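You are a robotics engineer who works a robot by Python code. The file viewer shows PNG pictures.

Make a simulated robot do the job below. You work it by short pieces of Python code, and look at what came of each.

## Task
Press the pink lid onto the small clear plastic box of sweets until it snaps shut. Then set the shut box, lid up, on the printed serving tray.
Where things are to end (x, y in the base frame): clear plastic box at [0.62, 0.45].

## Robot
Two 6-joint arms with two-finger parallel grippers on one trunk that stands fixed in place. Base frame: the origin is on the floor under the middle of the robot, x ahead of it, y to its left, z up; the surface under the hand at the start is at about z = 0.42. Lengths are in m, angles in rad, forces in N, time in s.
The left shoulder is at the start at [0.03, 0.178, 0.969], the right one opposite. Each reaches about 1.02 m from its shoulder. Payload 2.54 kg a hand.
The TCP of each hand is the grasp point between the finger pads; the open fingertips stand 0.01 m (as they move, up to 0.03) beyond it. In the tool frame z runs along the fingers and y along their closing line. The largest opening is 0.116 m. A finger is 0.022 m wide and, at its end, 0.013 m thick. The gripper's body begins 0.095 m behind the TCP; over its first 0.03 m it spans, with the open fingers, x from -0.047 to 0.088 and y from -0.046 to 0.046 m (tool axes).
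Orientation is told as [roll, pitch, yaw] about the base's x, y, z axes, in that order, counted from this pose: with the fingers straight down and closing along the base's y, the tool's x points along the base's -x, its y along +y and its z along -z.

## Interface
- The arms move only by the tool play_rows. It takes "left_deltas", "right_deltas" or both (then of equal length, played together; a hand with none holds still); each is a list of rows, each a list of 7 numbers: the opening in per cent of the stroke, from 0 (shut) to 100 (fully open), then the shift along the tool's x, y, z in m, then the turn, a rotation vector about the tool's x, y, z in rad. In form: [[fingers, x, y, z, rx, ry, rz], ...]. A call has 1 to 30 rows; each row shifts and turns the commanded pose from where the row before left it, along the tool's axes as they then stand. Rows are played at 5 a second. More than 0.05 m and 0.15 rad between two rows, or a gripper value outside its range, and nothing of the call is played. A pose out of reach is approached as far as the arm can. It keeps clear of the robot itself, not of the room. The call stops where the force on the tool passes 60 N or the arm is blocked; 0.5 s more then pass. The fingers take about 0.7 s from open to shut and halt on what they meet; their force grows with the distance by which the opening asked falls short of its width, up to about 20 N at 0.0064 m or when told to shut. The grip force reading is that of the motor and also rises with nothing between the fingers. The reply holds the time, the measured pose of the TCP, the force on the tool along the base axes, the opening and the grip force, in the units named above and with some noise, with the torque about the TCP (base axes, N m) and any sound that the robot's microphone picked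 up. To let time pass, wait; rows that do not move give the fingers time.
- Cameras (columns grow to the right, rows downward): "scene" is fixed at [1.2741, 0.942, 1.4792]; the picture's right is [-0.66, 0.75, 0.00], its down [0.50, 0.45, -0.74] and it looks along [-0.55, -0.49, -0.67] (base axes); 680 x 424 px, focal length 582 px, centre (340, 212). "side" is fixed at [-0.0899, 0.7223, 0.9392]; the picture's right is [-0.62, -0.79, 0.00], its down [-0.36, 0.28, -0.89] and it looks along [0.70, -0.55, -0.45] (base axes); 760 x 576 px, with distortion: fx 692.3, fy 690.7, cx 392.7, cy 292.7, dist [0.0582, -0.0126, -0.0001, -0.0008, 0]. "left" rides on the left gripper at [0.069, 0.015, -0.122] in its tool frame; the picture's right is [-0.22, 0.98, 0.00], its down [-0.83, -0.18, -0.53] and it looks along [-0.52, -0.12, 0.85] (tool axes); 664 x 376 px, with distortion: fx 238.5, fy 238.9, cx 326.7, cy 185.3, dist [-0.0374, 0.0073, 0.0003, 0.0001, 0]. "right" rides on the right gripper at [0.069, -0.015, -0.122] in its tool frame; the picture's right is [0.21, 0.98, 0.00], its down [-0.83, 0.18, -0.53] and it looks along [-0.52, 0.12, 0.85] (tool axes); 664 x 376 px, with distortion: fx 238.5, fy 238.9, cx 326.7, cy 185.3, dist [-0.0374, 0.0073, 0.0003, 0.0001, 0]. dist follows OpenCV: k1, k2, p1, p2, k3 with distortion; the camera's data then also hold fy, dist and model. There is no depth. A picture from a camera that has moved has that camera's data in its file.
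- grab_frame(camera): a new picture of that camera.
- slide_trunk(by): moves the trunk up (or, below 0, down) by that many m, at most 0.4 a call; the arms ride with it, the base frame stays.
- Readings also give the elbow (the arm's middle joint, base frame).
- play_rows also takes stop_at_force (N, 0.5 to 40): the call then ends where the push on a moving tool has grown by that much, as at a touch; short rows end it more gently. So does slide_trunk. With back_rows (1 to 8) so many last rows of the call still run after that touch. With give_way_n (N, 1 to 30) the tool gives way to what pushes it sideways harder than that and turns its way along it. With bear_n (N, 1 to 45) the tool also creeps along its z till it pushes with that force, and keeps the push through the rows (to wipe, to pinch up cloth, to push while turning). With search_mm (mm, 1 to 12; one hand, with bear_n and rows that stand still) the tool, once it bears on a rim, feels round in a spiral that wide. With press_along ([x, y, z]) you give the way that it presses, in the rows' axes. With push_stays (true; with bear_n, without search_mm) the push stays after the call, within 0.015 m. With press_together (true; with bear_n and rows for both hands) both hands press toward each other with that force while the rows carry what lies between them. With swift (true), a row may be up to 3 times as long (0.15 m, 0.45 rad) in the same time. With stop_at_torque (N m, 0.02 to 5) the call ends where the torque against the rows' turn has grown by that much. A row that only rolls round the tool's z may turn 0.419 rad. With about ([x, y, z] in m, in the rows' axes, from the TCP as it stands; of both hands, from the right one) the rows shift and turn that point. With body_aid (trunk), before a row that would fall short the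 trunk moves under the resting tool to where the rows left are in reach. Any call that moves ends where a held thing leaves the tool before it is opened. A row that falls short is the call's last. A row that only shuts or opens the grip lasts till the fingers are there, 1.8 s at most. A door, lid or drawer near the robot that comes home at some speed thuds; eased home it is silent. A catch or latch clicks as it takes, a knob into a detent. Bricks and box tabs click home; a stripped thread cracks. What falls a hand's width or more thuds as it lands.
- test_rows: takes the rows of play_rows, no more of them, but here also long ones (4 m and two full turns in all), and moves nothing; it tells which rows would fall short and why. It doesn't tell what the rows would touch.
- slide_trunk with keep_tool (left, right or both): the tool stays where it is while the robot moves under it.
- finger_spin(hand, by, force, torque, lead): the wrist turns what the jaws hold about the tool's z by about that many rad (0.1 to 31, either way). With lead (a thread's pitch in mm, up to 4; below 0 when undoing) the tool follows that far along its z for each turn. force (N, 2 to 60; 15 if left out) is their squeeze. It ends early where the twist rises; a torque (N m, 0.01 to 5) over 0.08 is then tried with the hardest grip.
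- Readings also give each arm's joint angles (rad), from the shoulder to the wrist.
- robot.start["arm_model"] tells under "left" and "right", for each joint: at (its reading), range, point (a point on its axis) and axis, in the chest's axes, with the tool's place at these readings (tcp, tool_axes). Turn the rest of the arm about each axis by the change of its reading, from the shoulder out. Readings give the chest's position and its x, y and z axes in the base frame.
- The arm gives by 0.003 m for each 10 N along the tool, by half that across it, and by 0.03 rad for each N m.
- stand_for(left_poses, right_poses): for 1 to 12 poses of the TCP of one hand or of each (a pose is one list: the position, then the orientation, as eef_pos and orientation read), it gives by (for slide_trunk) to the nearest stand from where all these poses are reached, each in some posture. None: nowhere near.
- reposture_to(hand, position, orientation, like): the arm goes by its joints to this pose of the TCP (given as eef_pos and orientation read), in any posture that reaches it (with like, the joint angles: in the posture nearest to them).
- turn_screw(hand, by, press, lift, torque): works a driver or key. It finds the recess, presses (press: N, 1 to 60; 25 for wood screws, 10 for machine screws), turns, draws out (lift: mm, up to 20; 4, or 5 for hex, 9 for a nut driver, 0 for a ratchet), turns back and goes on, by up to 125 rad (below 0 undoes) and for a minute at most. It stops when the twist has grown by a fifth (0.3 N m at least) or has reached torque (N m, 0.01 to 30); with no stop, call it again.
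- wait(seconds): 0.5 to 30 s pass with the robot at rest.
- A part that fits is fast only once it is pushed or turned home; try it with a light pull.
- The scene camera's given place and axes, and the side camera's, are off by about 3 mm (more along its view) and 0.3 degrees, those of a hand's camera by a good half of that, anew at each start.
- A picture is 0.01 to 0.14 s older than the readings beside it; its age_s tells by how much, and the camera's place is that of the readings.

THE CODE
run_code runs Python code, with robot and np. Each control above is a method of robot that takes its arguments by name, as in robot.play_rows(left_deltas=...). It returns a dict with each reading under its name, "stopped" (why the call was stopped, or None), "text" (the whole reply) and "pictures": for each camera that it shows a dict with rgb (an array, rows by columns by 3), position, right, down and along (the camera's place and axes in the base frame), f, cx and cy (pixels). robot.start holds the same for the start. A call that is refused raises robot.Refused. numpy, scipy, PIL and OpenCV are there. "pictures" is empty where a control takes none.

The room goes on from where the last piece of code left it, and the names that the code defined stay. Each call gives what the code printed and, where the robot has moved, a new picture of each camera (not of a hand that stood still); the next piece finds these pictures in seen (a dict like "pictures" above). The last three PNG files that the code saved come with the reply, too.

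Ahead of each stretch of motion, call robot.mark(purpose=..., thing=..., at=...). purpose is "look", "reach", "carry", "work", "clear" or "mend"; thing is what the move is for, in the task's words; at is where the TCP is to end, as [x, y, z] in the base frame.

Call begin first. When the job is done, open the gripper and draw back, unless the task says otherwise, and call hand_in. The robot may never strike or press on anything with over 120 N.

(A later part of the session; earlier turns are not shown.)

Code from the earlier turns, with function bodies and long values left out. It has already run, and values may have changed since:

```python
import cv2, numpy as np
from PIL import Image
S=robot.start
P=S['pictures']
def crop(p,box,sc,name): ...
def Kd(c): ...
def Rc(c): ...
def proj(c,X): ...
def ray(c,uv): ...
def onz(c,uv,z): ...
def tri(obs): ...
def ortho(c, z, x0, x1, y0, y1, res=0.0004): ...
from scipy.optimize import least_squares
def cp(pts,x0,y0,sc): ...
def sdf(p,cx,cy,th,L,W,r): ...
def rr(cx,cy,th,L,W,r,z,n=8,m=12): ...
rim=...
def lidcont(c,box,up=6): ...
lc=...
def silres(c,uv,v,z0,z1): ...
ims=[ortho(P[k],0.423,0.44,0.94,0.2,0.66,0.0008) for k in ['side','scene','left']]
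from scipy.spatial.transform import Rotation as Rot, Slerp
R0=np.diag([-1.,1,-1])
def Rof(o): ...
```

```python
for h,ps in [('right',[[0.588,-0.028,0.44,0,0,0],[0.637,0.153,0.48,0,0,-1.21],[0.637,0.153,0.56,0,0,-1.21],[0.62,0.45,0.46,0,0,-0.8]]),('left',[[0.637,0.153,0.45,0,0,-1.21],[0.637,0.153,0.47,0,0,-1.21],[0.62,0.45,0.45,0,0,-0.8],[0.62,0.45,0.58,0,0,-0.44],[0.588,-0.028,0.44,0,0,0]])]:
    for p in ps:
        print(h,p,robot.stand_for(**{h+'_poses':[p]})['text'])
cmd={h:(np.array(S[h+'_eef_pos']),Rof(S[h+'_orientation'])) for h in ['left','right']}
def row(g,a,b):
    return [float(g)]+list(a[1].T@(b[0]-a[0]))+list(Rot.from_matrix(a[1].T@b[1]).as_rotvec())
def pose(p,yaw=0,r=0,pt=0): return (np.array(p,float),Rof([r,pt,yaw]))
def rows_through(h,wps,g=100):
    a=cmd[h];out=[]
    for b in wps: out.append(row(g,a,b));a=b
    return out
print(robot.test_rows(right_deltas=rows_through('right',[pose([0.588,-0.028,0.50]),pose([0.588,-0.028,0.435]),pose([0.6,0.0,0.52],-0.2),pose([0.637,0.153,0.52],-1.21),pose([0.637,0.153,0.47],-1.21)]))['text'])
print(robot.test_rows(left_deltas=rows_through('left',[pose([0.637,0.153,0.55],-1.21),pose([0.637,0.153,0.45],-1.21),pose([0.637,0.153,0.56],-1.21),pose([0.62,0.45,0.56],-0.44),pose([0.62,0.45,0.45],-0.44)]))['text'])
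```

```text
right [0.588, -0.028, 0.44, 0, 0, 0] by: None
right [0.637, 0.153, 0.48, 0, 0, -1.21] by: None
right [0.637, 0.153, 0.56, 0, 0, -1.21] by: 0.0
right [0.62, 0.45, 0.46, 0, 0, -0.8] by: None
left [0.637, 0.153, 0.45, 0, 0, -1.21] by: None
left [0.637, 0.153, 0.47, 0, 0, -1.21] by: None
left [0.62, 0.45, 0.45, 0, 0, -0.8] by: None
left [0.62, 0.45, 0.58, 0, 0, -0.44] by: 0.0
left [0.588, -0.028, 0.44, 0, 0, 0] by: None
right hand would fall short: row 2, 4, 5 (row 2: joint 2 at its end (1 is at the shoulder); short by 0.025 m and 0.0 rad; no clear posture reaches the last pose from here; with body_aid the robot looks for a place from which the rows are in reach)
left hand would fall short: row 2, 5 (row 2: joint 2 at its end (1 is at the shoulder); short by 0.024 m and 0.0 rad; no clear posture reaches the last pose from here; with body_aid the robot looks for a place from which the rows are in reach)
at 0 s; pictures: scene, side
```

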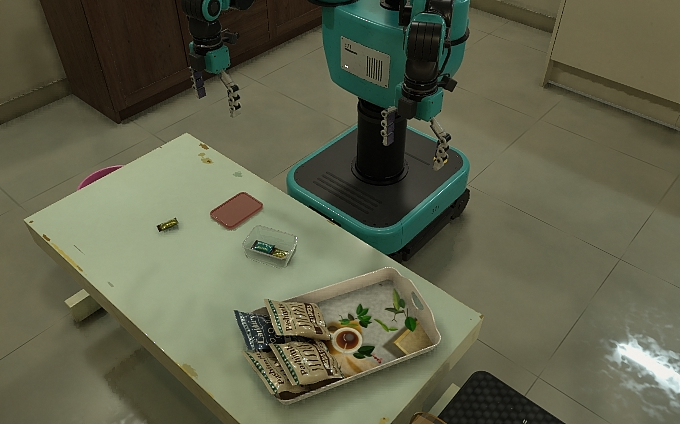

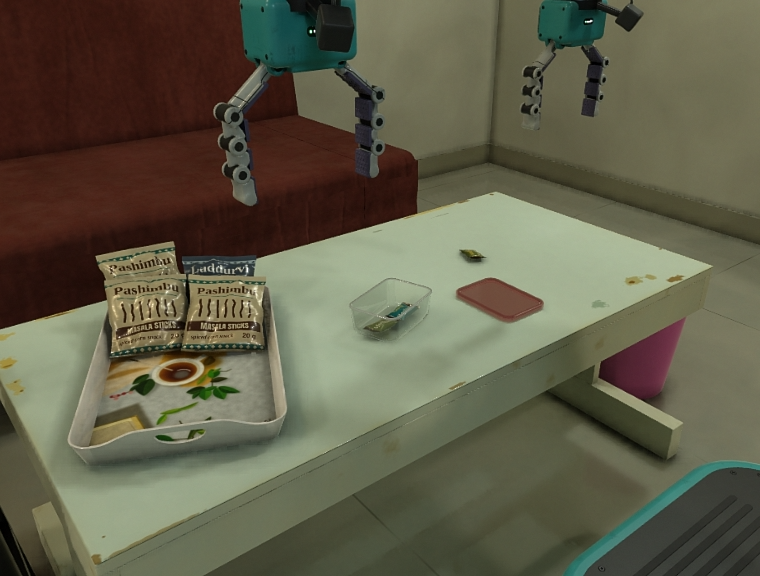

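```python
def lp(p,yaw,lean):  # fingers lean toward the direction yaw, about the closing line
    return (np.array(p,float),Rot.from_euler('z',yaw).as_matrix()@Rot.from_euler('y',-lean).as_matrix()@R0)
def zmin(h,xy,yaw,lean,trunk=-0.016):
    R=lp([0,0,0],yaw,lean)[1]; w=np.r_[xy,0]-0.245*R[:,2]
    r=np.hypot(w[0]-0.0294,w[1]-(0.178 if h=='left' else -0.1785))
    s=(r-0.4516)/0.3263
    if s<np.sin(2.9147): return np.nan
    return 0.969+trunk+0.037-0.3263*np.sqrt(1-s*s)-w[2]
print(lp([0,0,0],0,0.2)[1][:,2])
for a in [0,0.1,0.15,0.2,0.25,0.3]:
    print(a,np.round([zmin('left',[0.588-0.017*np.sin(a),-0.028],0,a),zmin('left',[0.637,0.153],-1.21,a),zmin('left',[0.62,0.45],-0.44,a),zmin('left',[0.62,0.45],-0.8,a),zmin('right',[0.637,0.153],1.93,a)],4))
for a in [0.15,0.2]:
    print(robot.test_rows(left_deltas=rows_through('left',[lp([0.55,0.2,0.6],0,a),lp([0.585,-0.028,0.5],0,a),lp([0.585,-0.028,0.44],0,a)]),right_deltas=rows_through('right',[pose([0.50,-0.30,0.72])]*3))['text'])
```

```text
[ 0.1987  0.     -0.9801]
0 [0.4521 0.4587 0.4861 0.4861 0.5245]
0.1 [0.4425 0.4551 0.4762 0.4816 0.5225]
0.15 [0.4396 0.4545 0.4728 0.4806 0.5228]
0.2 [0.4378 0.4548 0.4704 0.4805 0.524 ]
0.25 [0.4372 0.4558 0.469  0.4811 0.5259]
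0.3 [   nan 0.4575 0.4686 0.4826 0.5287]
left hand would fall short: row 3 (row 3: joint 2 at its end (1 is at the shoulder); short by 0.013 m and 0.0 rad; no clear posture reaches the last pose from here; with body_aid the robot looks for a place from which the rows are in reach)
left hand would fall short: row 2, 3 (row 2: joint 3 at its end (1 is at the shoulder); short by 0.242 m and 0.0 rad; no clear posture reaches the last pose from here; with body_aid the robot looks for a place from which the rows are in reach)
at 0 s; pictures: scene, side
```

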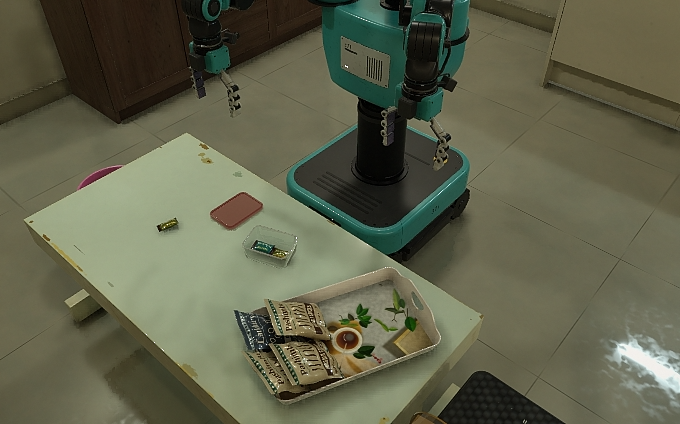

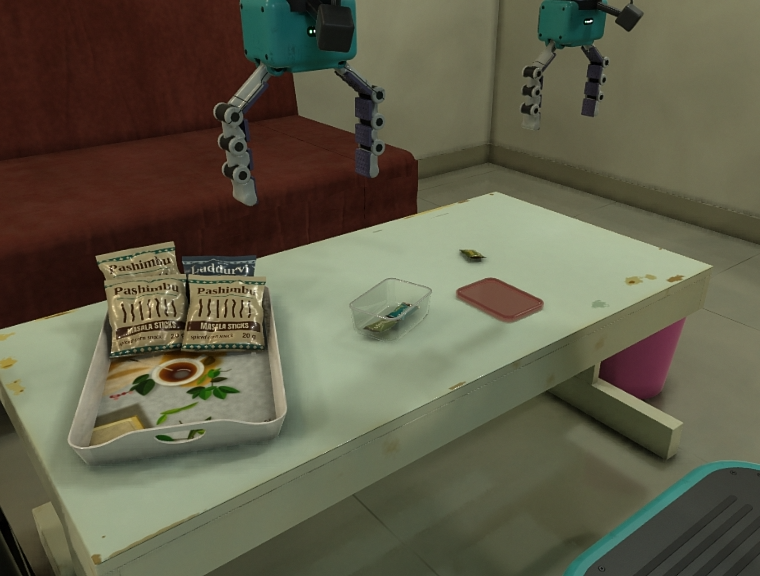

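```python
from scipy.interpolate import CubicSpline, PchipInterpolator
last=S
def meas(h,r=None):
    r=r or last
    return (np.array(r[h+'_eef_pos'],float),Rof(r[h+'_orientation']))
def path(a,wps,n):
    ps=[a]+wps
    d=[0]
    for u,v in zip(ps[:-1],ps[1:]):
        d.append(d[-1]+max(np.linalg.norm(v[0]-u[0]),0.25*Rot.from_matrix(u[1].T@v[1]).magnitude(),1e-5))
    d=np.array(d)/d[-1]
    f=PchipInterpolator(d,np.array([p[0] for p in ps]))
    sl=Slerp(d,Rot.from_matrix([p[1] for p in ps]))
    t=np.arange(1,n+1)/n; s=np.clip(0.35*t+0.65*(0.5-0.5*np.cos(np.pi*t)),0,1)
    return [(f(x),sl(x).as_matrix()) for x in s]
def mk(a,wps,n,g):
    out=[];pp=path(a,wps,n)
    gs=g if hasattr(g,'__len__') else [g]*n
    for b,gg in zip(pp,gs): out.append(row(gg,a,b));a=b
    return out
def ik(p,h='left',zs=0.953):
    w=p[0]-0.245*p[1][:,2]
    r=np.hypot(w[0]-0.0294,w[1]-(0.178 if h=='left' else -0.1785))-0.1; z=w[2]-zs
    D=np.hypot(r,z);ph=np.arctan2(r,z);a,b=0.3535,0.3263
    return ph-np.arccos((a*a+D*D-b*b)/(2*a*D)),ph+np.arccos((b*b+D*D-a*a)/(2*b*D))
def play(**k):
    global last
    last=robot.play_rows(**k);print(last['text']);return last
LEAN=0.15
W1=lp([0.605,0.15,0.56],0,LEAN)
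robot.mark(purpose='reach',thing='pink lid',at=[0.585,-0.028,0.442])
last=robot.slide_trunk(by=-0.016);print(last['text'])
print(np.array([ik(p) for p in path(meas('left'),[lp([0.55,0.29,0.64],0,0.08),W1],12)]).T)
L=mk(meas('left'),[lp([0.55,0.29,0.64],0,0.08),W1],12,100)
rz=last['right_eef_pos'][2]
Rr=mk(meas('right'),[pose([0.54,-0.30,rz])],12,100)
t=robot.test_rows(left_deltas=L,right_deltas=Rr);print(t['text'])
```

```text
time: 0.8
left_eef_pos: [0.4353, 0.4062, 0.7345]
left_orientation: [-0.002, 0.002, -0.001]
left_contact_force: [0.4, 0.3, -0.6]
left_moment: [0.0, 0.02, 0.02]
left_width: 0.1163
left_gripper_force: 0.1
left_joint angles: [0.511, 0.546, 0.0, 2.559, 0.002, 1.571, -0.513]
left_elbow: [0.1895, 0.2679, 1.254]
right_eef_pos: [0.5529, -0.0893, 0.7018]
right_orientation: [-0.001, 0.004, 0.0]
right_contact_force: [-0.5, 0.2, 0.2]
right_moment: [0.01, -0.01, 0.01]
right_width: 0.1162
right_gripper_force: 0.0
right_joint angles: [-0.166, 0.738, 0.0, 2.519, -0.002, 1.569, 0.166]
right_elbow: [0.2634, -0.1389, 1.2154]
trunk travel left (down, up): [0.0, 0.54]
chest position: [0.0021, 0.001, 0.9523]
chest axes: [[1.0, 0.0, -0.0029], [0.0, 1.0, -0.001], [0.0029, 0.001, 1.0]]
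[[0.5868 0.6275 0.6794 0.739  0.8024 0.8656 0.9261 0.9828 1.0328 1.0741
  1.1051 1.1251]
 [2.5751 2.5934 2.6154 2.6392 2.6637 2.6887 2.7122 2.7303 2.7435 2.7527
  2.7589 2.7625]]
every row is in reach
at 1 s; pictures: scene, right, left, side
```

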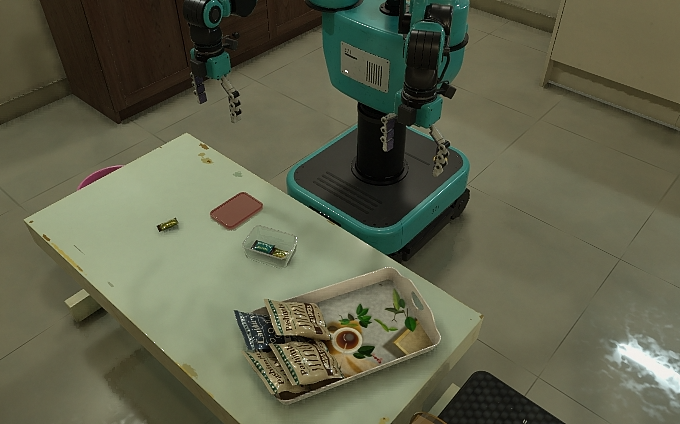

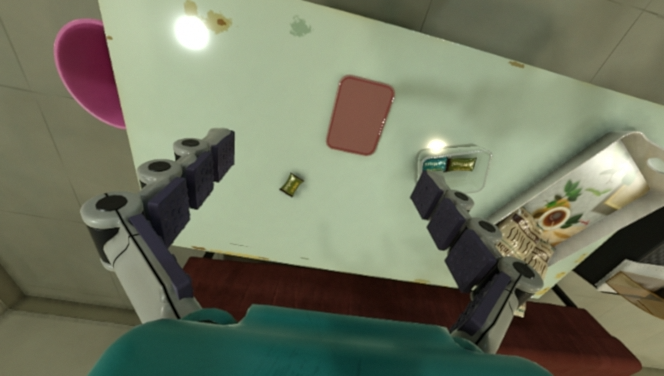

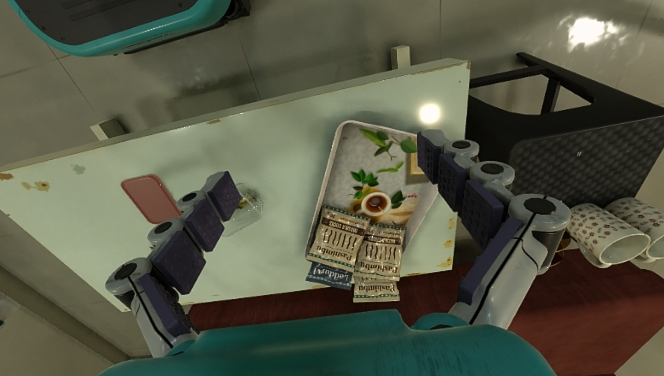

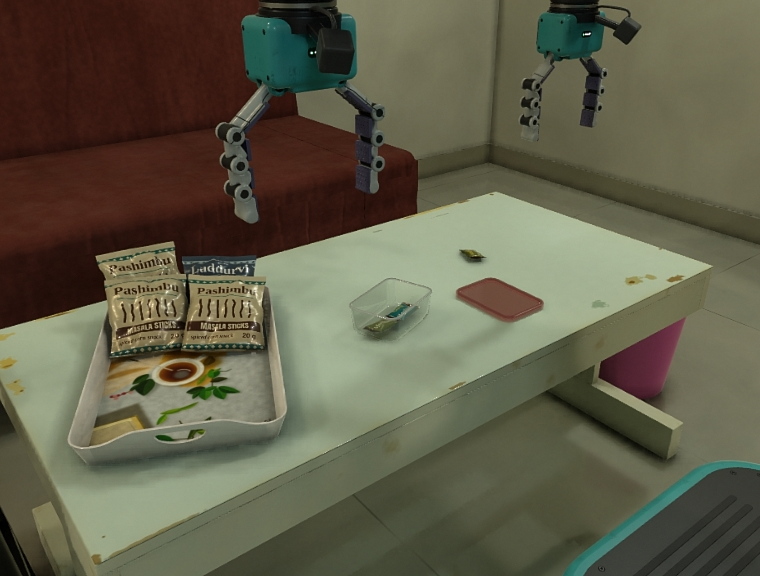

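```python
P1=dict(seen)
play(left_deltas=L,right_deltas=Rr)
def grab(cam,n=1):
    rs=[robot.grab_frame(camera=cam) for i in range(n)]
    c=dict(rs[-1]['pictures'][cam])
    if n>1:
        c['rgb']=np.mean([r['pictures'][cam]['rgb'] for r in rs],0).round().astype(np.uint8)
        for k in ['position','right','down','along']: c[k]=np.mean([r['pictures'][cam][k] for r in rs],0)
    return c,rs[-1]
```

```text
time: 4.5
left_eef_pos: [0.6071, 0.148, 0.5592]
left_orientation: [0.002, -0.15, 0.001]
left_contact_force: [0.2, -0.3, -0.6]
left_moment: [0.0, 0.02, 0.01]
left_width: 0.1163
left_gripper_force: 0.0
left_joint angles: [-0.058, 1.114, 0.0, 2.763, -0.01, 1.417, 0.058]
left_elbow: [0.3469, 0.1624, 1.1083]
right_eef_pos: [0.541, -0.3019, 0.7023]
right_orientation: [0.001, 0.004, 0.0]
right_contact_force: [0.2, -0.2, 0.2]
right_moment: [0.01, -0.02, 0.03]
right_width: 0.1162
right_gripper_force: 0.1
right_joint angles: [0.239, 0.724, 0.0, 2.529, 0.0, 1.569, -0.239]
right_elbow: [0.2564, -0.2362, 1.2185]
left joints allow a turn about the tool's z of: [2.967, -2.793]
right joints allow a turn about the tool's z of: [3.142, -2.618]
trunk travel left (down, up): [0.0, 0.54]
chest position: [0.0036, 0.0002, 0.9529]
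chest axes: [[1.0, 0.0, -0.0035], [0.0, 1.0, 0.0005], [0.0035, -0.0005, 1.0]]
at 5 s; pictures: scene, right, left, side
```

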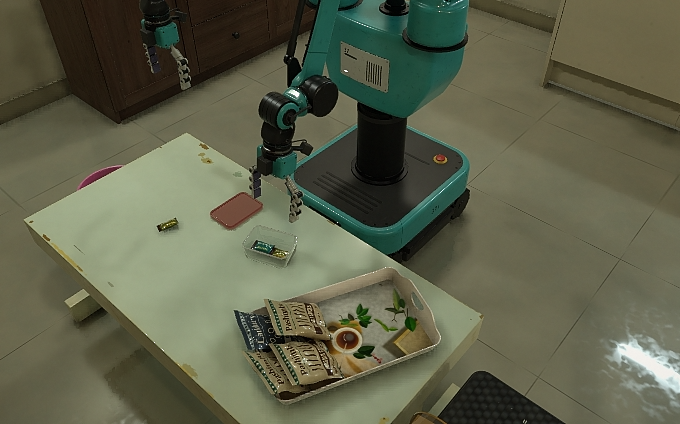

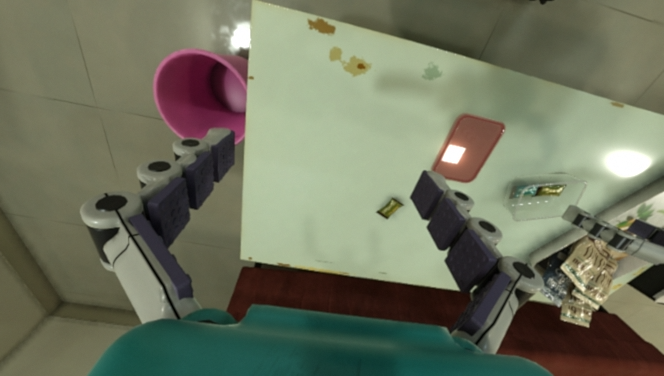

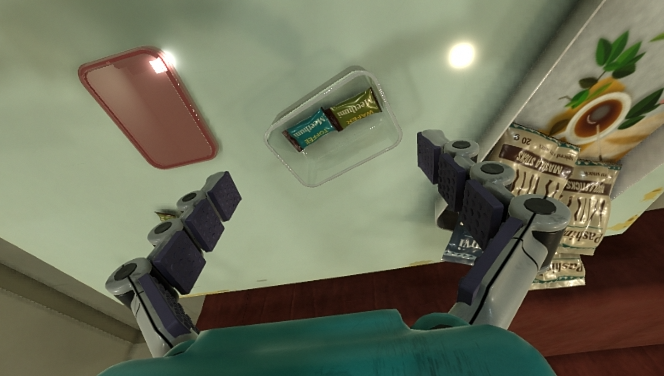

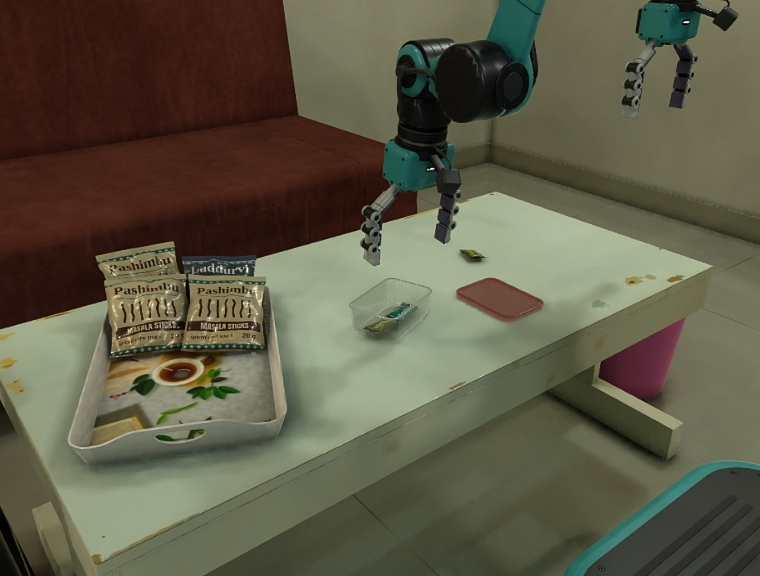

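```python
A1,rA1=grab('left',6); print(rA1['text'])
SD1,_=grab('side',6); RG1,r_=grab('right',4); print(r_['text'])
print(A1['position'],seen['left']['position'])
crop(A1,(255,55,415,195),8,'a.png')
crop(A1,(70,35,230,180),7,'b.png')
crop(SD1,(340,215,470,350),8,'c.png')
```

```text
taken
taken
[0.5211 0.1641 0.6705] [0.5211 0.1641 0.6705]
at 5 s; pictures: a.png, b.png, c.png
```

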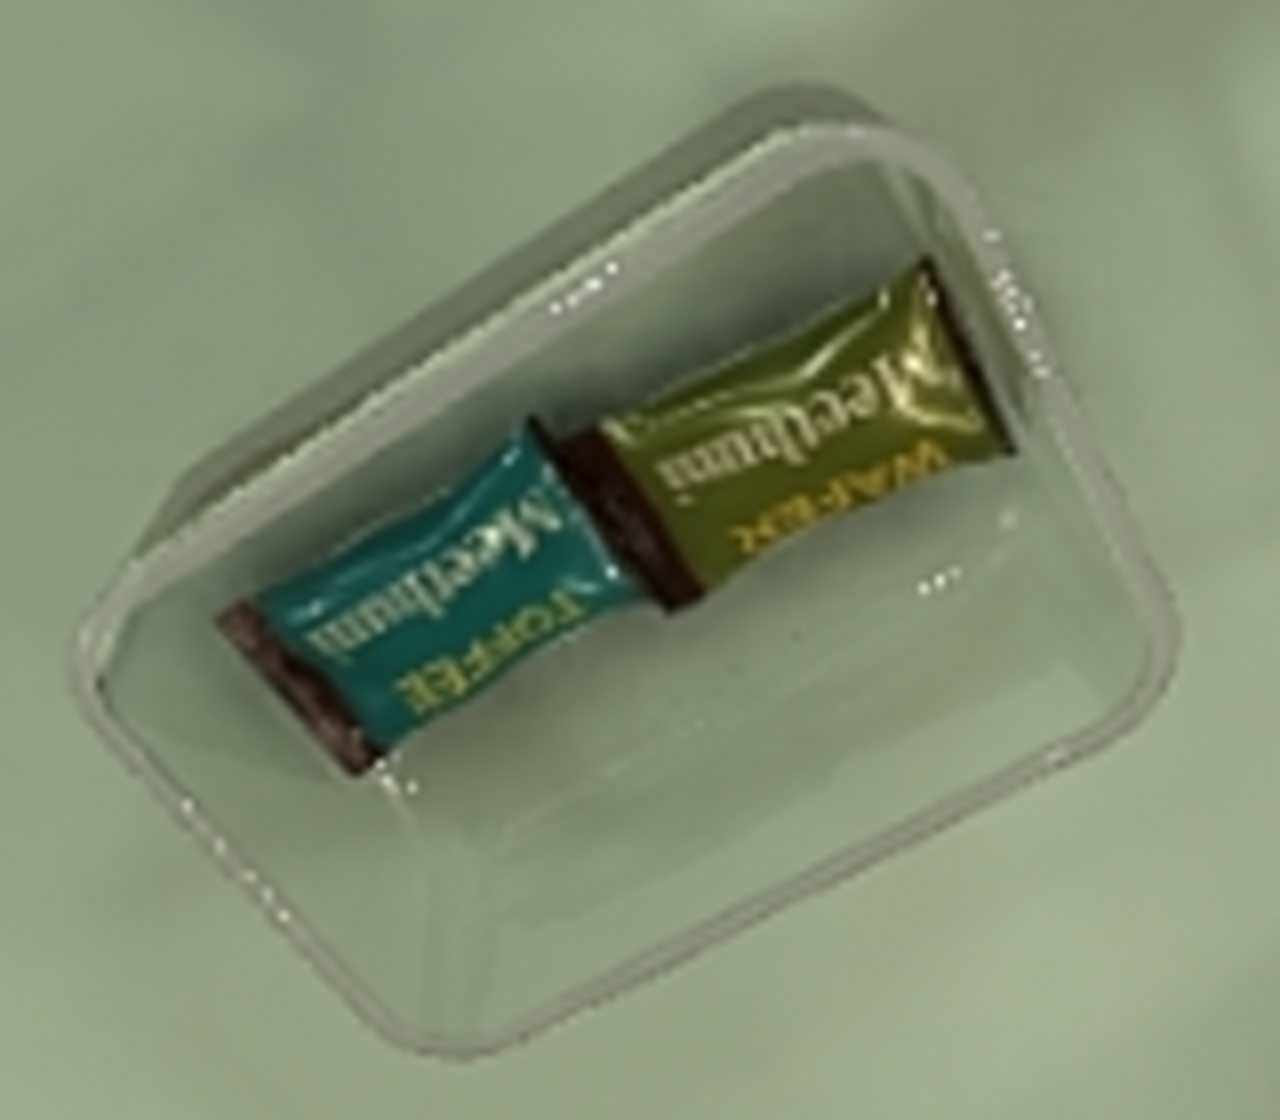

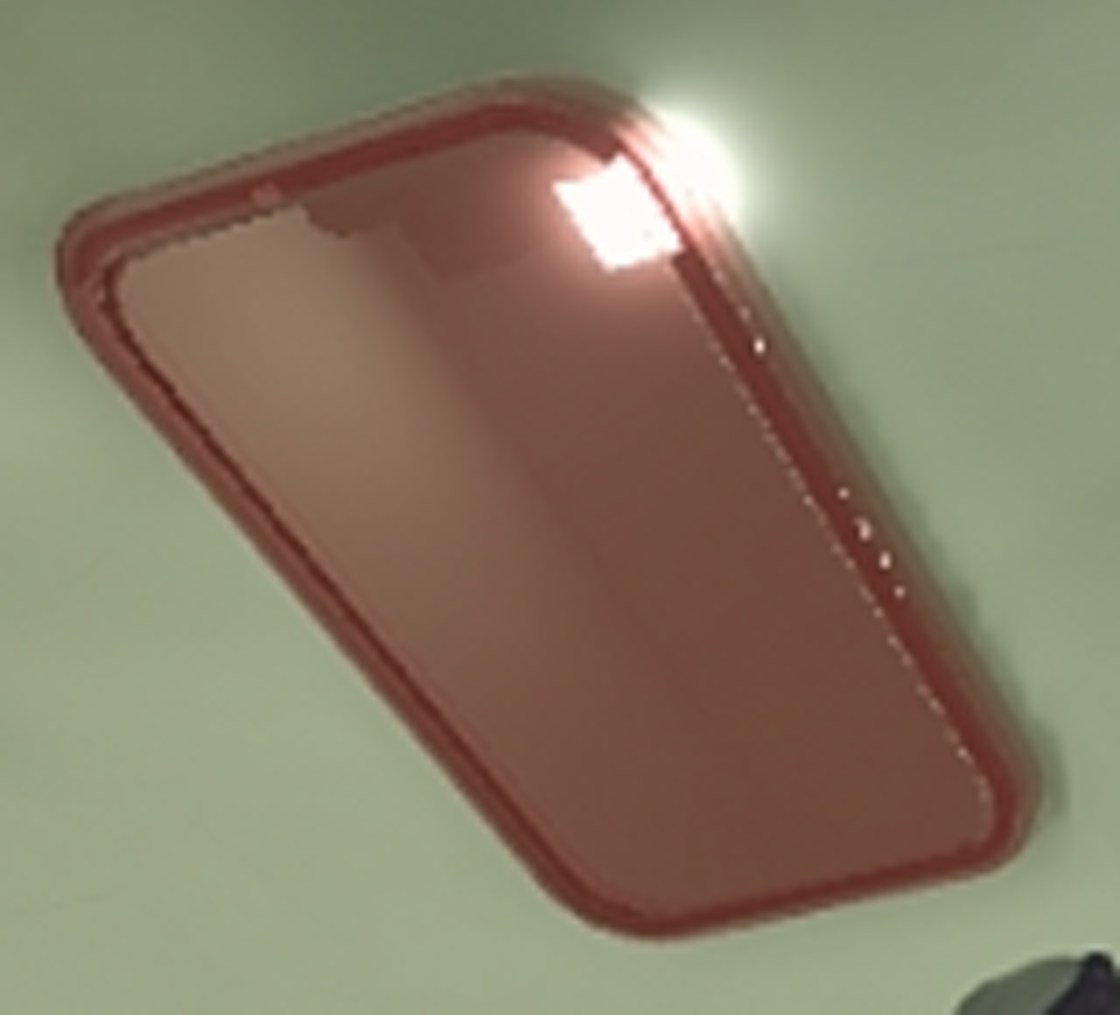

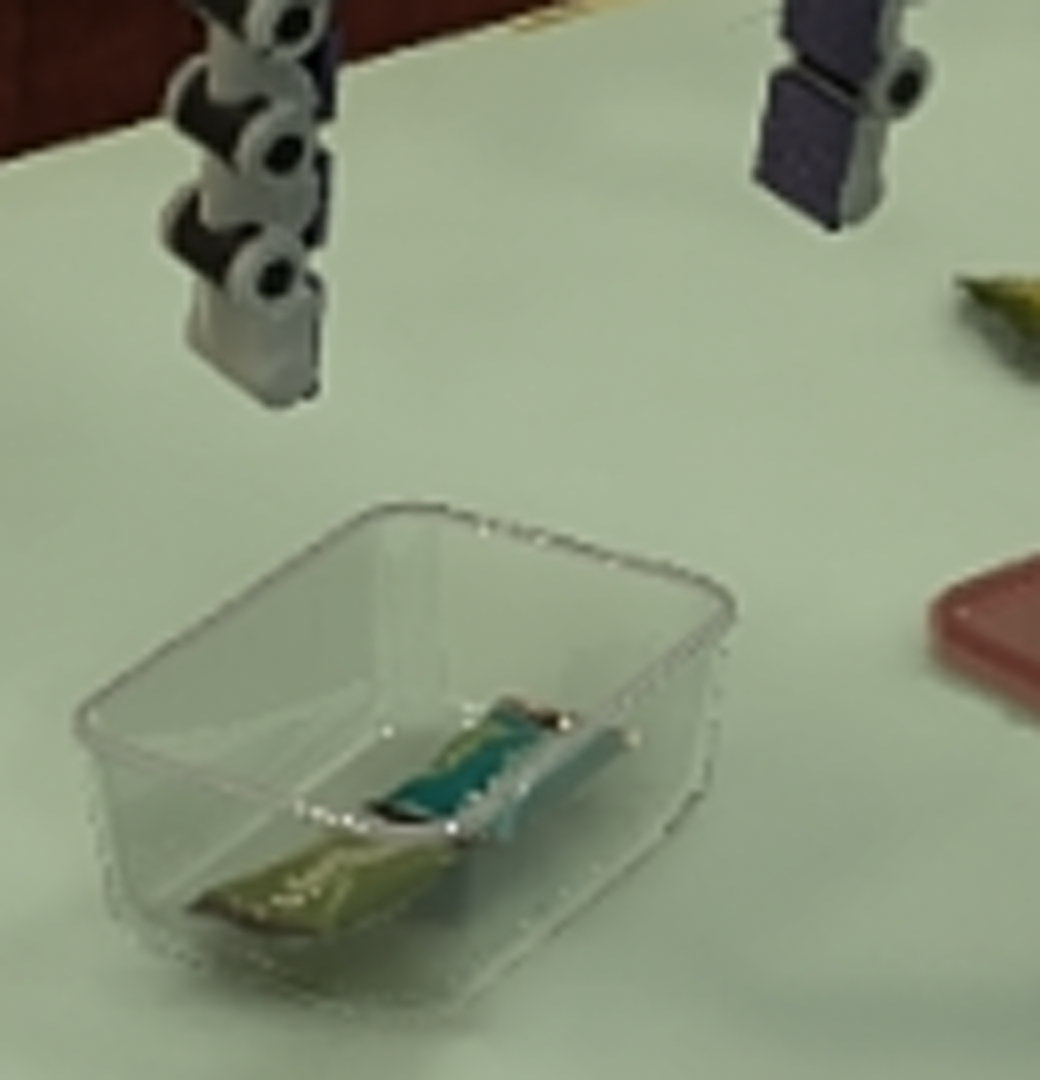

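```python
rimA_out=cp([(130,560),(300,448),(500,318),(700,182),(780,133),(850,122),(920,138),(965,185),(1010,275),(1060,375),(1120,490),(1172,595),(1183,640),(1165,695),(1115,742),(1000,800),(850,880),(700,958),(540,1042),(470,1060),(400,1048),(360,1020),(270,925),(180,822),(90,722),(72,675),(88,615)],255,55,8)
lidA=cp([(58,262),(70,222),(110,198),(300,138),(470,85),(540,74),(600,88),(790,345),(900,527),(1000,700),(1038,780),(1030,835),(990,872),(850,903),(720,933),(650,939),(590,922),(545,885),(400,715),(250,535),(85,335)],70,35,7)
for z in [0.462,0.465,0.468]:
    r=least_squares(lambda v:silres(A1,rimA_out,v,z-0.002,z),[0.637,0.153,1.93,0.118,0.083,0.014]);print(z,r.x,r.fun.std())
r=least_squares(lambda v:silres(A1,lidA,v,0.42,0.429),[0.588,-0.03,0,0.122,0.087,0.014]);print(r.x,r.fun.std())
rA=last
cur=meas('left'); cur=(cur[0],W1[1])
W2=lp([0.5855,-0.028,0.468],0,LEAN)
L=mk(cur,[lp([0.592,0.02,0.52],0,LEAN),W2],9,list(np.linspace(100,88,5)[1:])+[88]*5)
t=robot.test_rows(left_deltas=L+[row(88,W2,lp([0.5855,-0.028,0.440],0,LEAN))]);print(t['text'])
play(left_deltas=L); cur=W2; rB=last
B1,_=grab('left',4); SD2,_=grab('side',4); RG2,_=grab('right',4)
crop(B1,(190,20,490,270),4,'a.png');crop(SD2,(440,230,570,340),8,'b.png')
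```

```text
0.462 [0.6393 0.152  1.9267 0.121  0.0882 0.0168] 0.0003599179286324269
0.465 [0.6376 0.1521 1.9267 0.1193 0.0869 0.0166] 0.0003543546039273928
0.468 [0.6359 0.1523 1.9267 0.1175 0.0856 0.0163] 0.00034879441374204744
[ 0.5888 -0.0303 -0.0015  0.1248  0.0892  0.0163] 0.0002895739341357345
every row is in reach
time: 6.9
left_eef_pos: [0.5845, -0.0275, 0.4709]
left_orientation: [0.005, -0.147, 0.001]
left_contact_force: [0.7, -0.2, -0.3]
left_moment: [0.0, 0.01, 0.0]
left_width: 0.1015
left_gripper_force: 0.0
left_joint angles: [-0.38, 1.37, 0.0, 2.8, -0.061, 1.431, 0.386]
left_elbow: [0.3528, 0.0499, 1.0276]
right_eef_pos: [0.5413, -0.302, 0.7022]
right_orientation: [0.001, 0.004, 0.0]
right_contact_force: [0.0, -0.8, -1.2]
right_moment: [0.0, 0.02, 0.02]
right_width: 0.1162
right_gripper_force: 0.0
right_joint angles: [0.237, 0.724, 0.0, 2.527, 0.0, 1.569, -0.237]
right_elbow: [0.2586, -0.2314, 1.2161]
left joints allow a turn about the tool's z of: [3.316, -2.618]
trunk travel left (down, up): [0.0, 0.54]
chest position: [0.0036, -0.0003, 0.9529]
chest axes: [[1.0, 0.0, -0.0035], [0.0, 1.0, 0.0011], [0.0035, -0.0011, 1.0]]
at 7 s; pictures: scene, left, side, a.png, b.png
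```

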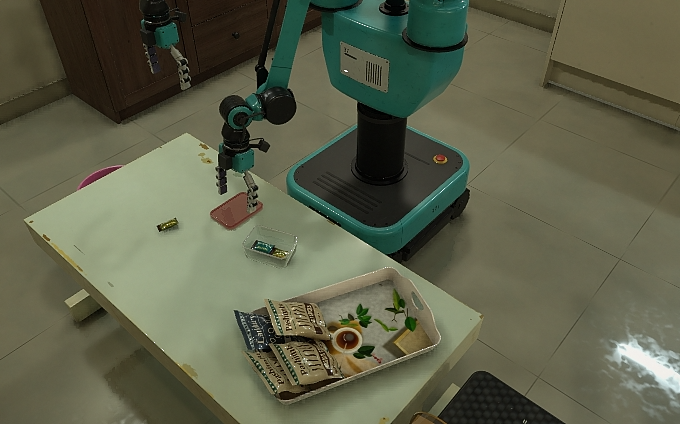

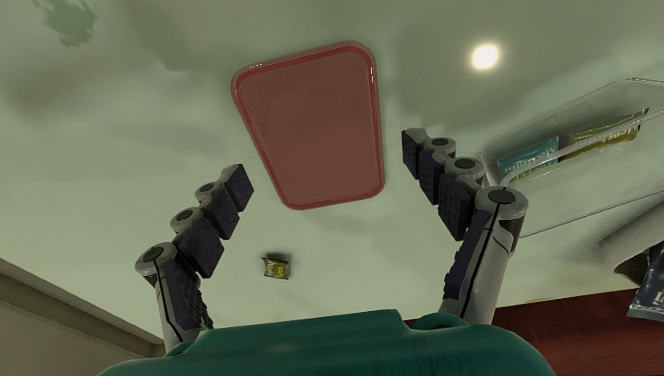

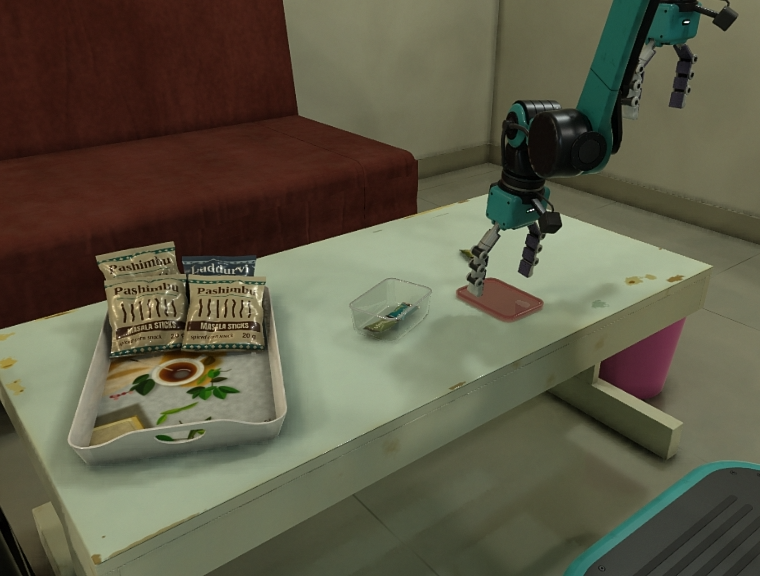

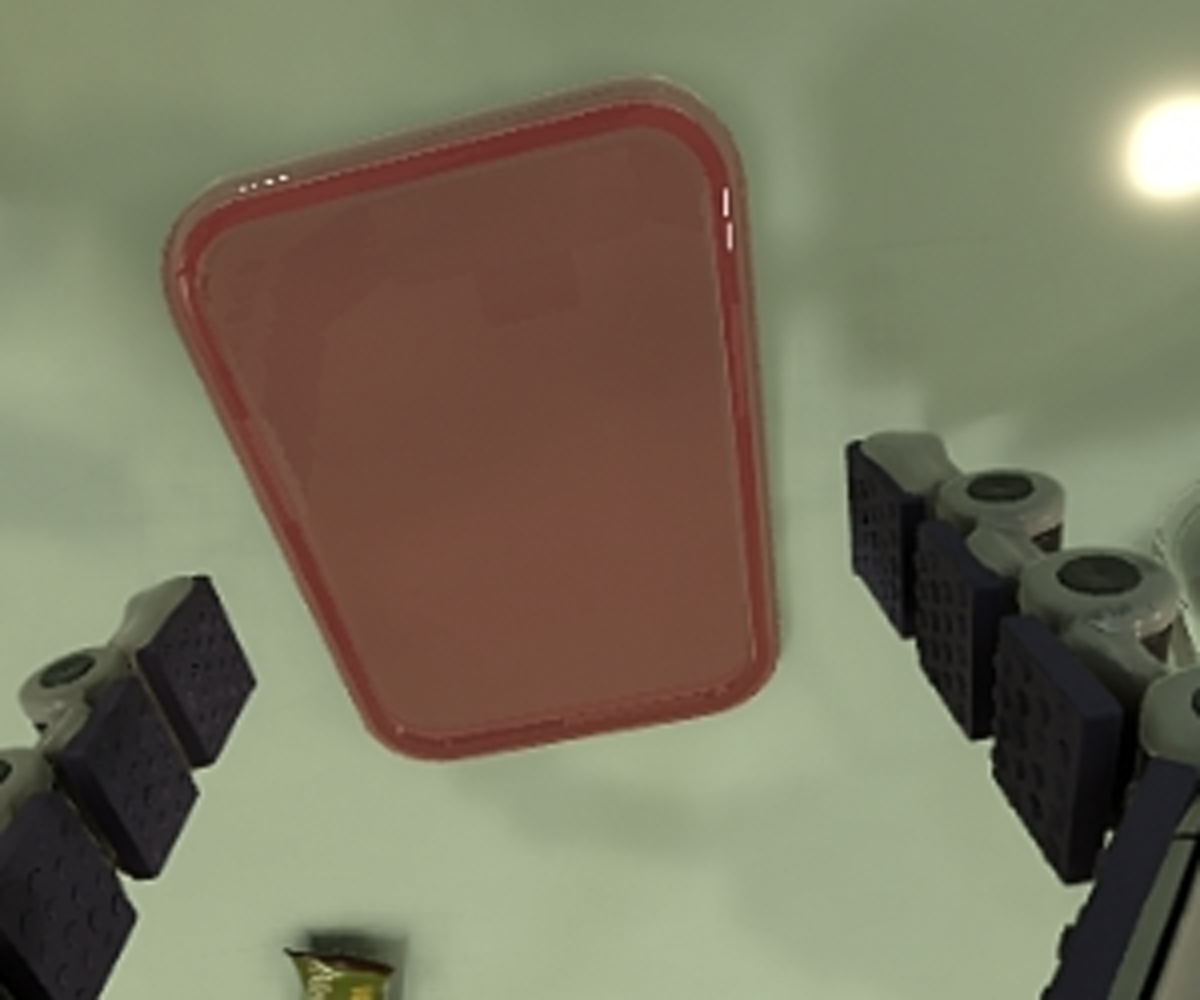

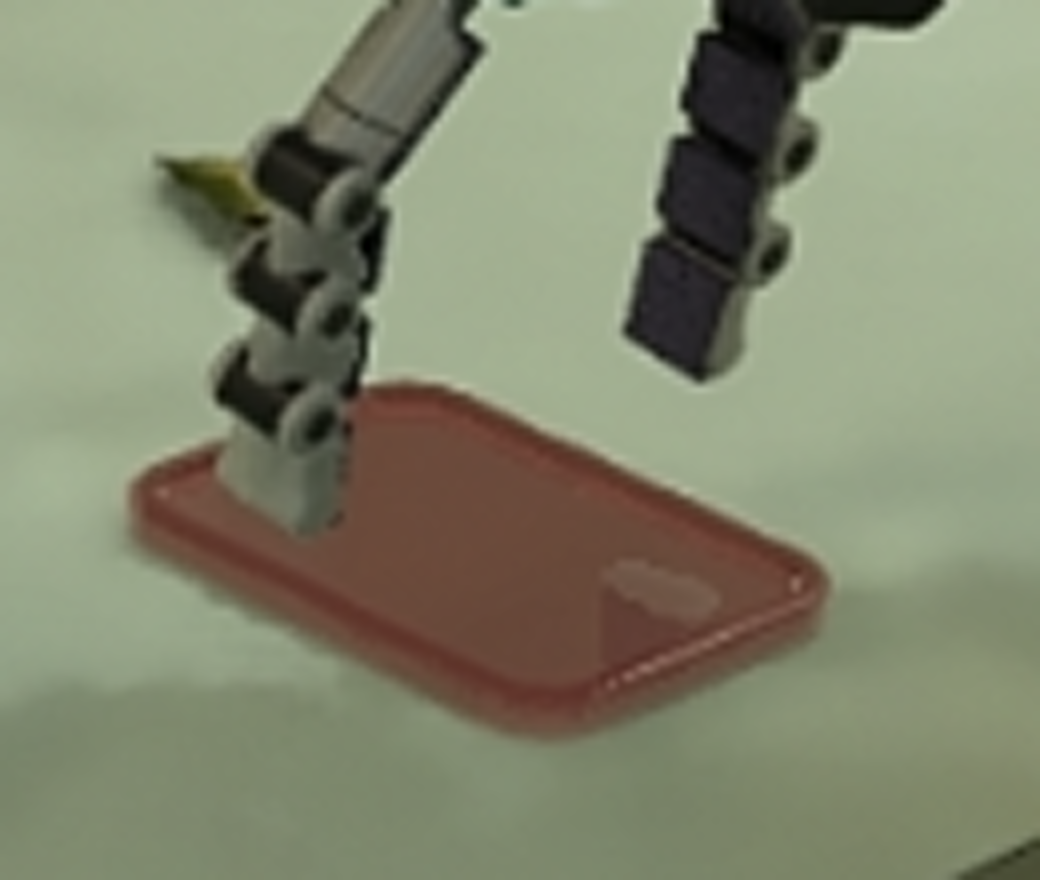

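```python
lidB=cp([(163,270),(172,228),(205,190),(250,170),(400,130),(550,91),(640,74),(690,87),(728,125),(745,180),(757,350),(768,510),(777,650),(765,686),(730,710),(650,726),(550,743),(445,760),(400,753),(367,728),(300,590),(235,455),(175,325)],190,20,4)
def toolcam(c,r,h='left'):
    t,R=meas(h,r); d=dict(c); d['position']=R.T@(c['position']-t)
    for k in['right','down','along']: d[k]=R.T@c[k]
    return d
for c,r in[(P['left'],S),(A1,rA),(B1,rB)]:
    d=toolcam(c,r);print(d['position'],Rc(d).ravel())
ims=[]
for c in [A1,B1]:
    row_=[]
    for b in[(215,155,275,215),(390,120,450,180)]:
        im=(255*(c['rgb'][b[1]:b[3],b[0]:b[2]]/255.)**0.7).astype(np.uint8)
        row_.append(cv2.resize(im,None,fx=10,fy=10,interpolation=cv2.INTER_CUBIC))
    ims.append(np.hstack(row_))
Image.fromarray(np.vstack(ims)).save('a.png')
for z in [0.418,0.42,0.422]:
    for c,u in [(A1,lidA),(B1,lidB),(P['right'],lc['right'])]:
        r=least_squares(lambda v:silres(c,u,v,z,z+0.009),[0.588,-0.03,0,0.122,0.087,0.014]);print(z,r.x,r.fun.std().round(5))
```

```text
[ 0.0684  0.0175 -0.1217] [-0.2132  0.977  -0.0006 -0.8259 -0.1806 -0.5341 -0.5219 -0.1134  0.8455]
[ 0.0684  0.0164 -0.1229] [-0.217   0.9762  0.0003 -0.8255 -0.1834 -0.5338 -0.521  -0.1159  0.8456]
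[ 0.0691  0.017  -0.1215] [-0.2142  0.9768  0.0006 -0.8253 -0.1807 -0.5349 -0.5224 -0.1151  0.8449]
0.418 [ 0.5894 -0.0319 -0.0015  0.1258  0.09    0.0165] 0.00029
0.418 [ 0.5888 -0.031  -0.0039  0.1261  0.0923  0.0162] 0.00023
0.418 [ 0.5892 -0.0282 -0.0055  0.1241  0.0905  0.0163] 0.00018
0.42 [ 0.5888 -0.0303 -0.0015  0.1248  0.0892  0.0163] 0.00029
0.42 [ 0.5876 -0.0308 -0.0039  0.1244  0.0911  0.016 ] 0.00023
0.42 [ 0.5887 -0.0285 -0.0055  0.1235  0.09    0.0162] 0.00018
0.422 [ 0.5883 -0.0287 -0.0015  0.1237  0.0884  0.0162] 0.00029
0.422 [ 0.5865 -0.0305 -0.0039  0.1228  0.0899  0.0158] 0.00023
0.422 [ 0.5882 -0.0289 -0.0055  0.1229  0.0896  0.0161] 0.00018
at 7 s; pictures: a.png
```

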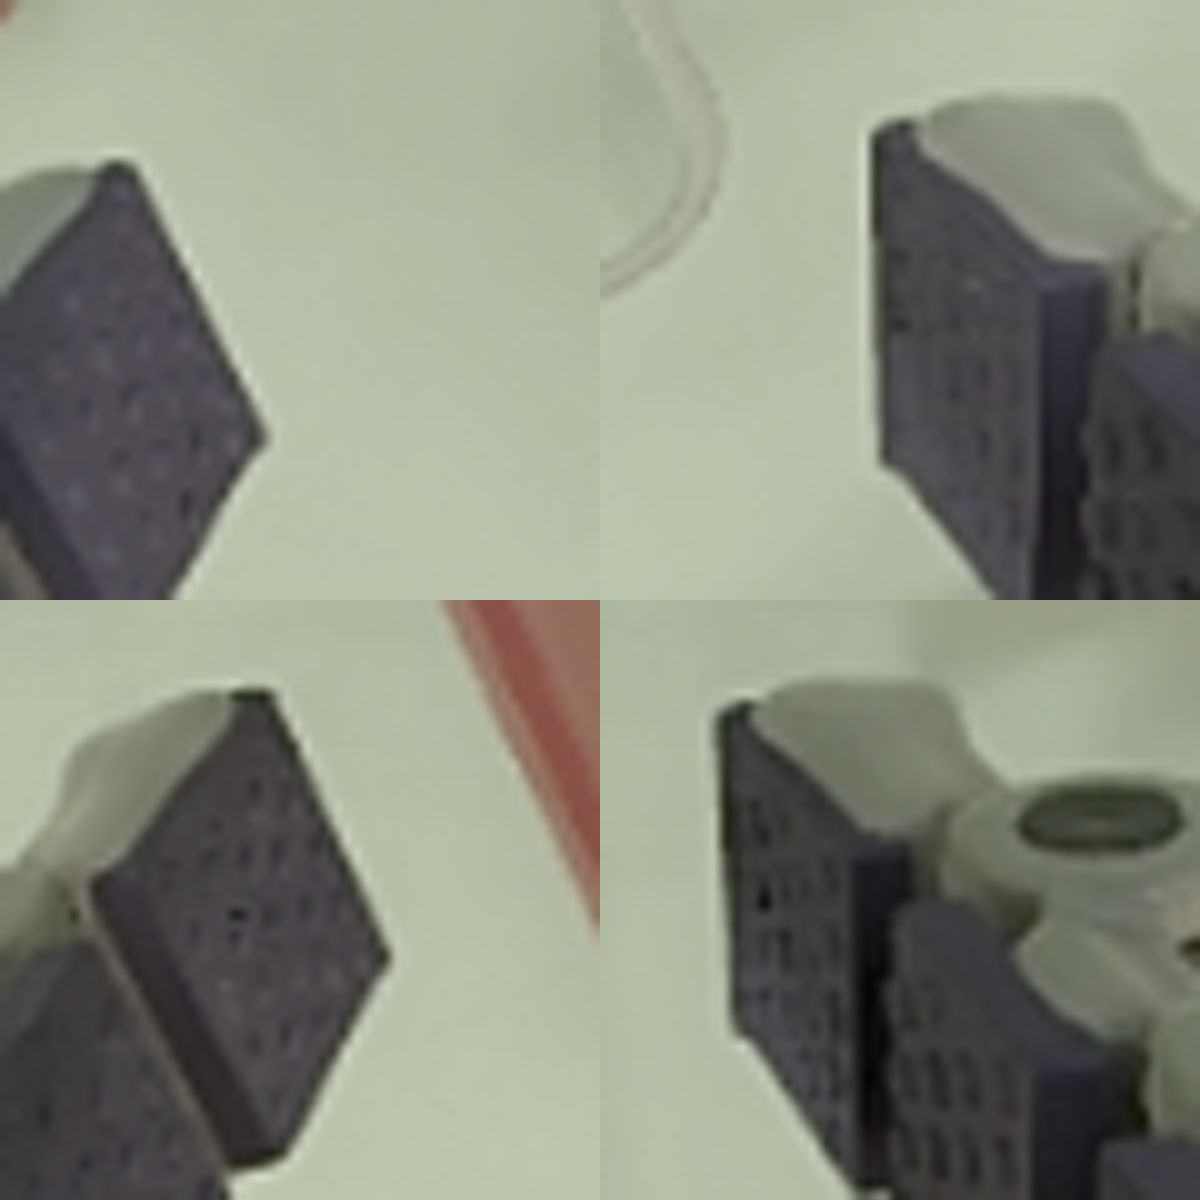

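```python
tipA=np.r_[cp([(130,160),(270,438)],215,155,10),cp([(868-600,130),(880-600,463)],390,120,10)]
tipB=np.r_[cp([(273,688-600),(394,958-600)],215,155,10),cp([(714-600,710-600),(732-600,1032-600)],390,120,10)]
TC=toolcam(B1,rB)
tcs=[toolcam(c,r) for c,r in[(P['left'],S),(A1,rA),(B1,rB)]]
for k in['position','right','down','along']: TC[k]=np.mean([d[k] for d in tcs],0)
def tips(w,hw=0.011): return np.array([[hw,-w/2,0],[-hw,-w/2,0],[hw,w/2,0],[-hw,w/2,0]])
for uv,w in[(tipA,0.1163),(tipB,0.1015)]:
    r=least_squares(lambda v:(proj(TC,tips(w,v[3])+v[:3])-uv).ravel(),[0,0,0.01,0.011]);print(w,r.x,r.fun.round(2))
    r=least_squares(lambda v:(proj(TC,tips(v[0],v[3])+[-0.0005,v[1],v[2]])-uv).ravel(),[w,0,0.01,0.011]);print('  x fixed',r.x,r.fun.round(2))
# side camera: far finger's pad corners
for r_,uv,w,d in[(rA,cp([(832,232),(752,178)],340,215,8),0.1163,0.01),(rB,cp([(700,382),(621,332)],440,230,8),0.1015,0.016)]:
    t,R=meas('left',r_);print(proj(SD1,(tips(w)[:2]+[0,0,d])@R.T+t)-uv)
```

```text
0.1163 [ 0.0009 -0.001   0.0087  0.011 ] [ 0.1   0.19 -0.02  0.25  0.18 -0.21 -0.28 -0.2 ]
  x fixed [ 0.1188 -0.0014  0.0114  0.0112] [ 0.1   0.19 -0.02  0.25  0.18 -0.21 -0.28 -0.2 ]
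0.1015 [ 0.0014 -0.0009  0.015   0.0108] [-0.13 -0.01  0.2   0.32 -0.05  0.06 -0.   -0.36]
  x fixed [ 0.1043 -0.0014  0.0188  0.0111] [-0.13 -0.01  0.2   0.32 -0.05  0.06 -0.   -0.36]
[[-0.3146 -0.089 ]
 [-0.1062  0.108 ]]
[[ 0.4679 -1.0389]
 [ 0.5144 -1.0189]]
at 7 s; pictures: none, as the robot has not moved
```

```python
cur=meas('left')
W3=lp([0.5857,-0.0296,0.4445],-0.003,LEAN)
play(left_deltas=mk(cur,[W3],4,88)+[[88,0,0,0,0,0,0]],stop_at_force=5); cur=W3
if abs(last['left_eef_pos'][2]-0.444)<0.0013 and not last['stopped']:
    play(left_deltas=[[80,0,0,0,0,0,0],[74,0,0,0,0,0,0],[60,0,0,0,0,0,0],[60,0,0,0,0,0,0]])
rC=last
C1,_=grab('left',2); SD3,_=grab('side',2)
crop(C1,(170,10,470,260),4,'a.png');crop(SD3,(440,230,570,340),8,'b.png')
```

```text
time: 8.5
left_eef_pos: [0.5851, -0.0302, 0.4432]
left_orientation: [0.0, -0.153, 0.003]
left_contact_force: [-0.8, -0.1, 0.6]
left_moment: [-0.01, -0.03, 0.01]
left_width: 0.1015
left_gripper_force: 0.0
left_joint angles: [-0.38, 1.445, 0.0, 2.815, -0.056, 1.424, 0.386]
left_elbow: [0.3572, 0.0479, 0.9969]
right_eef_pos: [0.5413, -0.302, 0.7022]
right_orientation: [0.001, 0.004, 0.0]
right_contact_force: [0.4, -0.6, 1.2]
right_moment: [0.01, 0.01, 0.01]
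right_width: 0.1162
right_gripper_force: 0.1
right_joint angles: [0.237, 0.724, 0.0, 2.527, 0.0, 1.569, -0.237]
right_elbow: [0.2586, -0.2314, 1.2161]
left joints allow a turn about the tool's z of: [3.316, -2.618]
trunk travel left (down, up): [0.0, 0.54]
chest position: [0.0034, -0.0009, 0.9517]
chest axes: [[1.0, 0.0, -0.0035], [0.0, 1.0, 0.0011], [0.0035, -0.0011, 1.0]]
time: 9.9
left_eef_pos: [0.5849, -0.03, 0.4435]
left_orientation: [0.0, -0.152, -0.009]
left_contact_force: [0.7, -0.7, 3.0]
left_mean force: [0.0, 0.09, 1.21]
left_moment: [-0.06, 0.12, 0.05]
left_width: 0.0925
left_gripper_force: 19.7
left_joint angles: [-0.38, 1.443, 0.0, 2.815, -0.056, 1.426, 0.375]
left_elbow: [0.3572, 0.0479, 0.9969]
right_eef_pos: [0.5413, -0.3021, 0.7021]
right_orientation: [0.001, 0.004, 0.0]
right_contact_force: [-0.2, -0.2, -0.7]
right_mean force: [-0.38, -0.13, 0.02]
right_moment: [-0.01, 0.03, 0.02]
right_width: 0.1162
right_gripper_force: 0.1
right_joint angles: [0.237, 0.724, 0.0, 2.527, 0.0, 1.569, -0.237]
right_elbow: [0.2586, -0.2314, 1.2161]
left joints allow a turn about the tool's z of: [3.316, -2.618]
trunk travel left (down, up): [0.0, 0.54]
chest position: [0.0033, -0.0009, 0.9517]
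chest axes: [[1.0, 0.0, -0.0033], [0.0, 1.0, 0.0011], [0.0033, -0.0011, 1.0]]
at 10 s; pictures: scene, left, side, a.png, b.png
```

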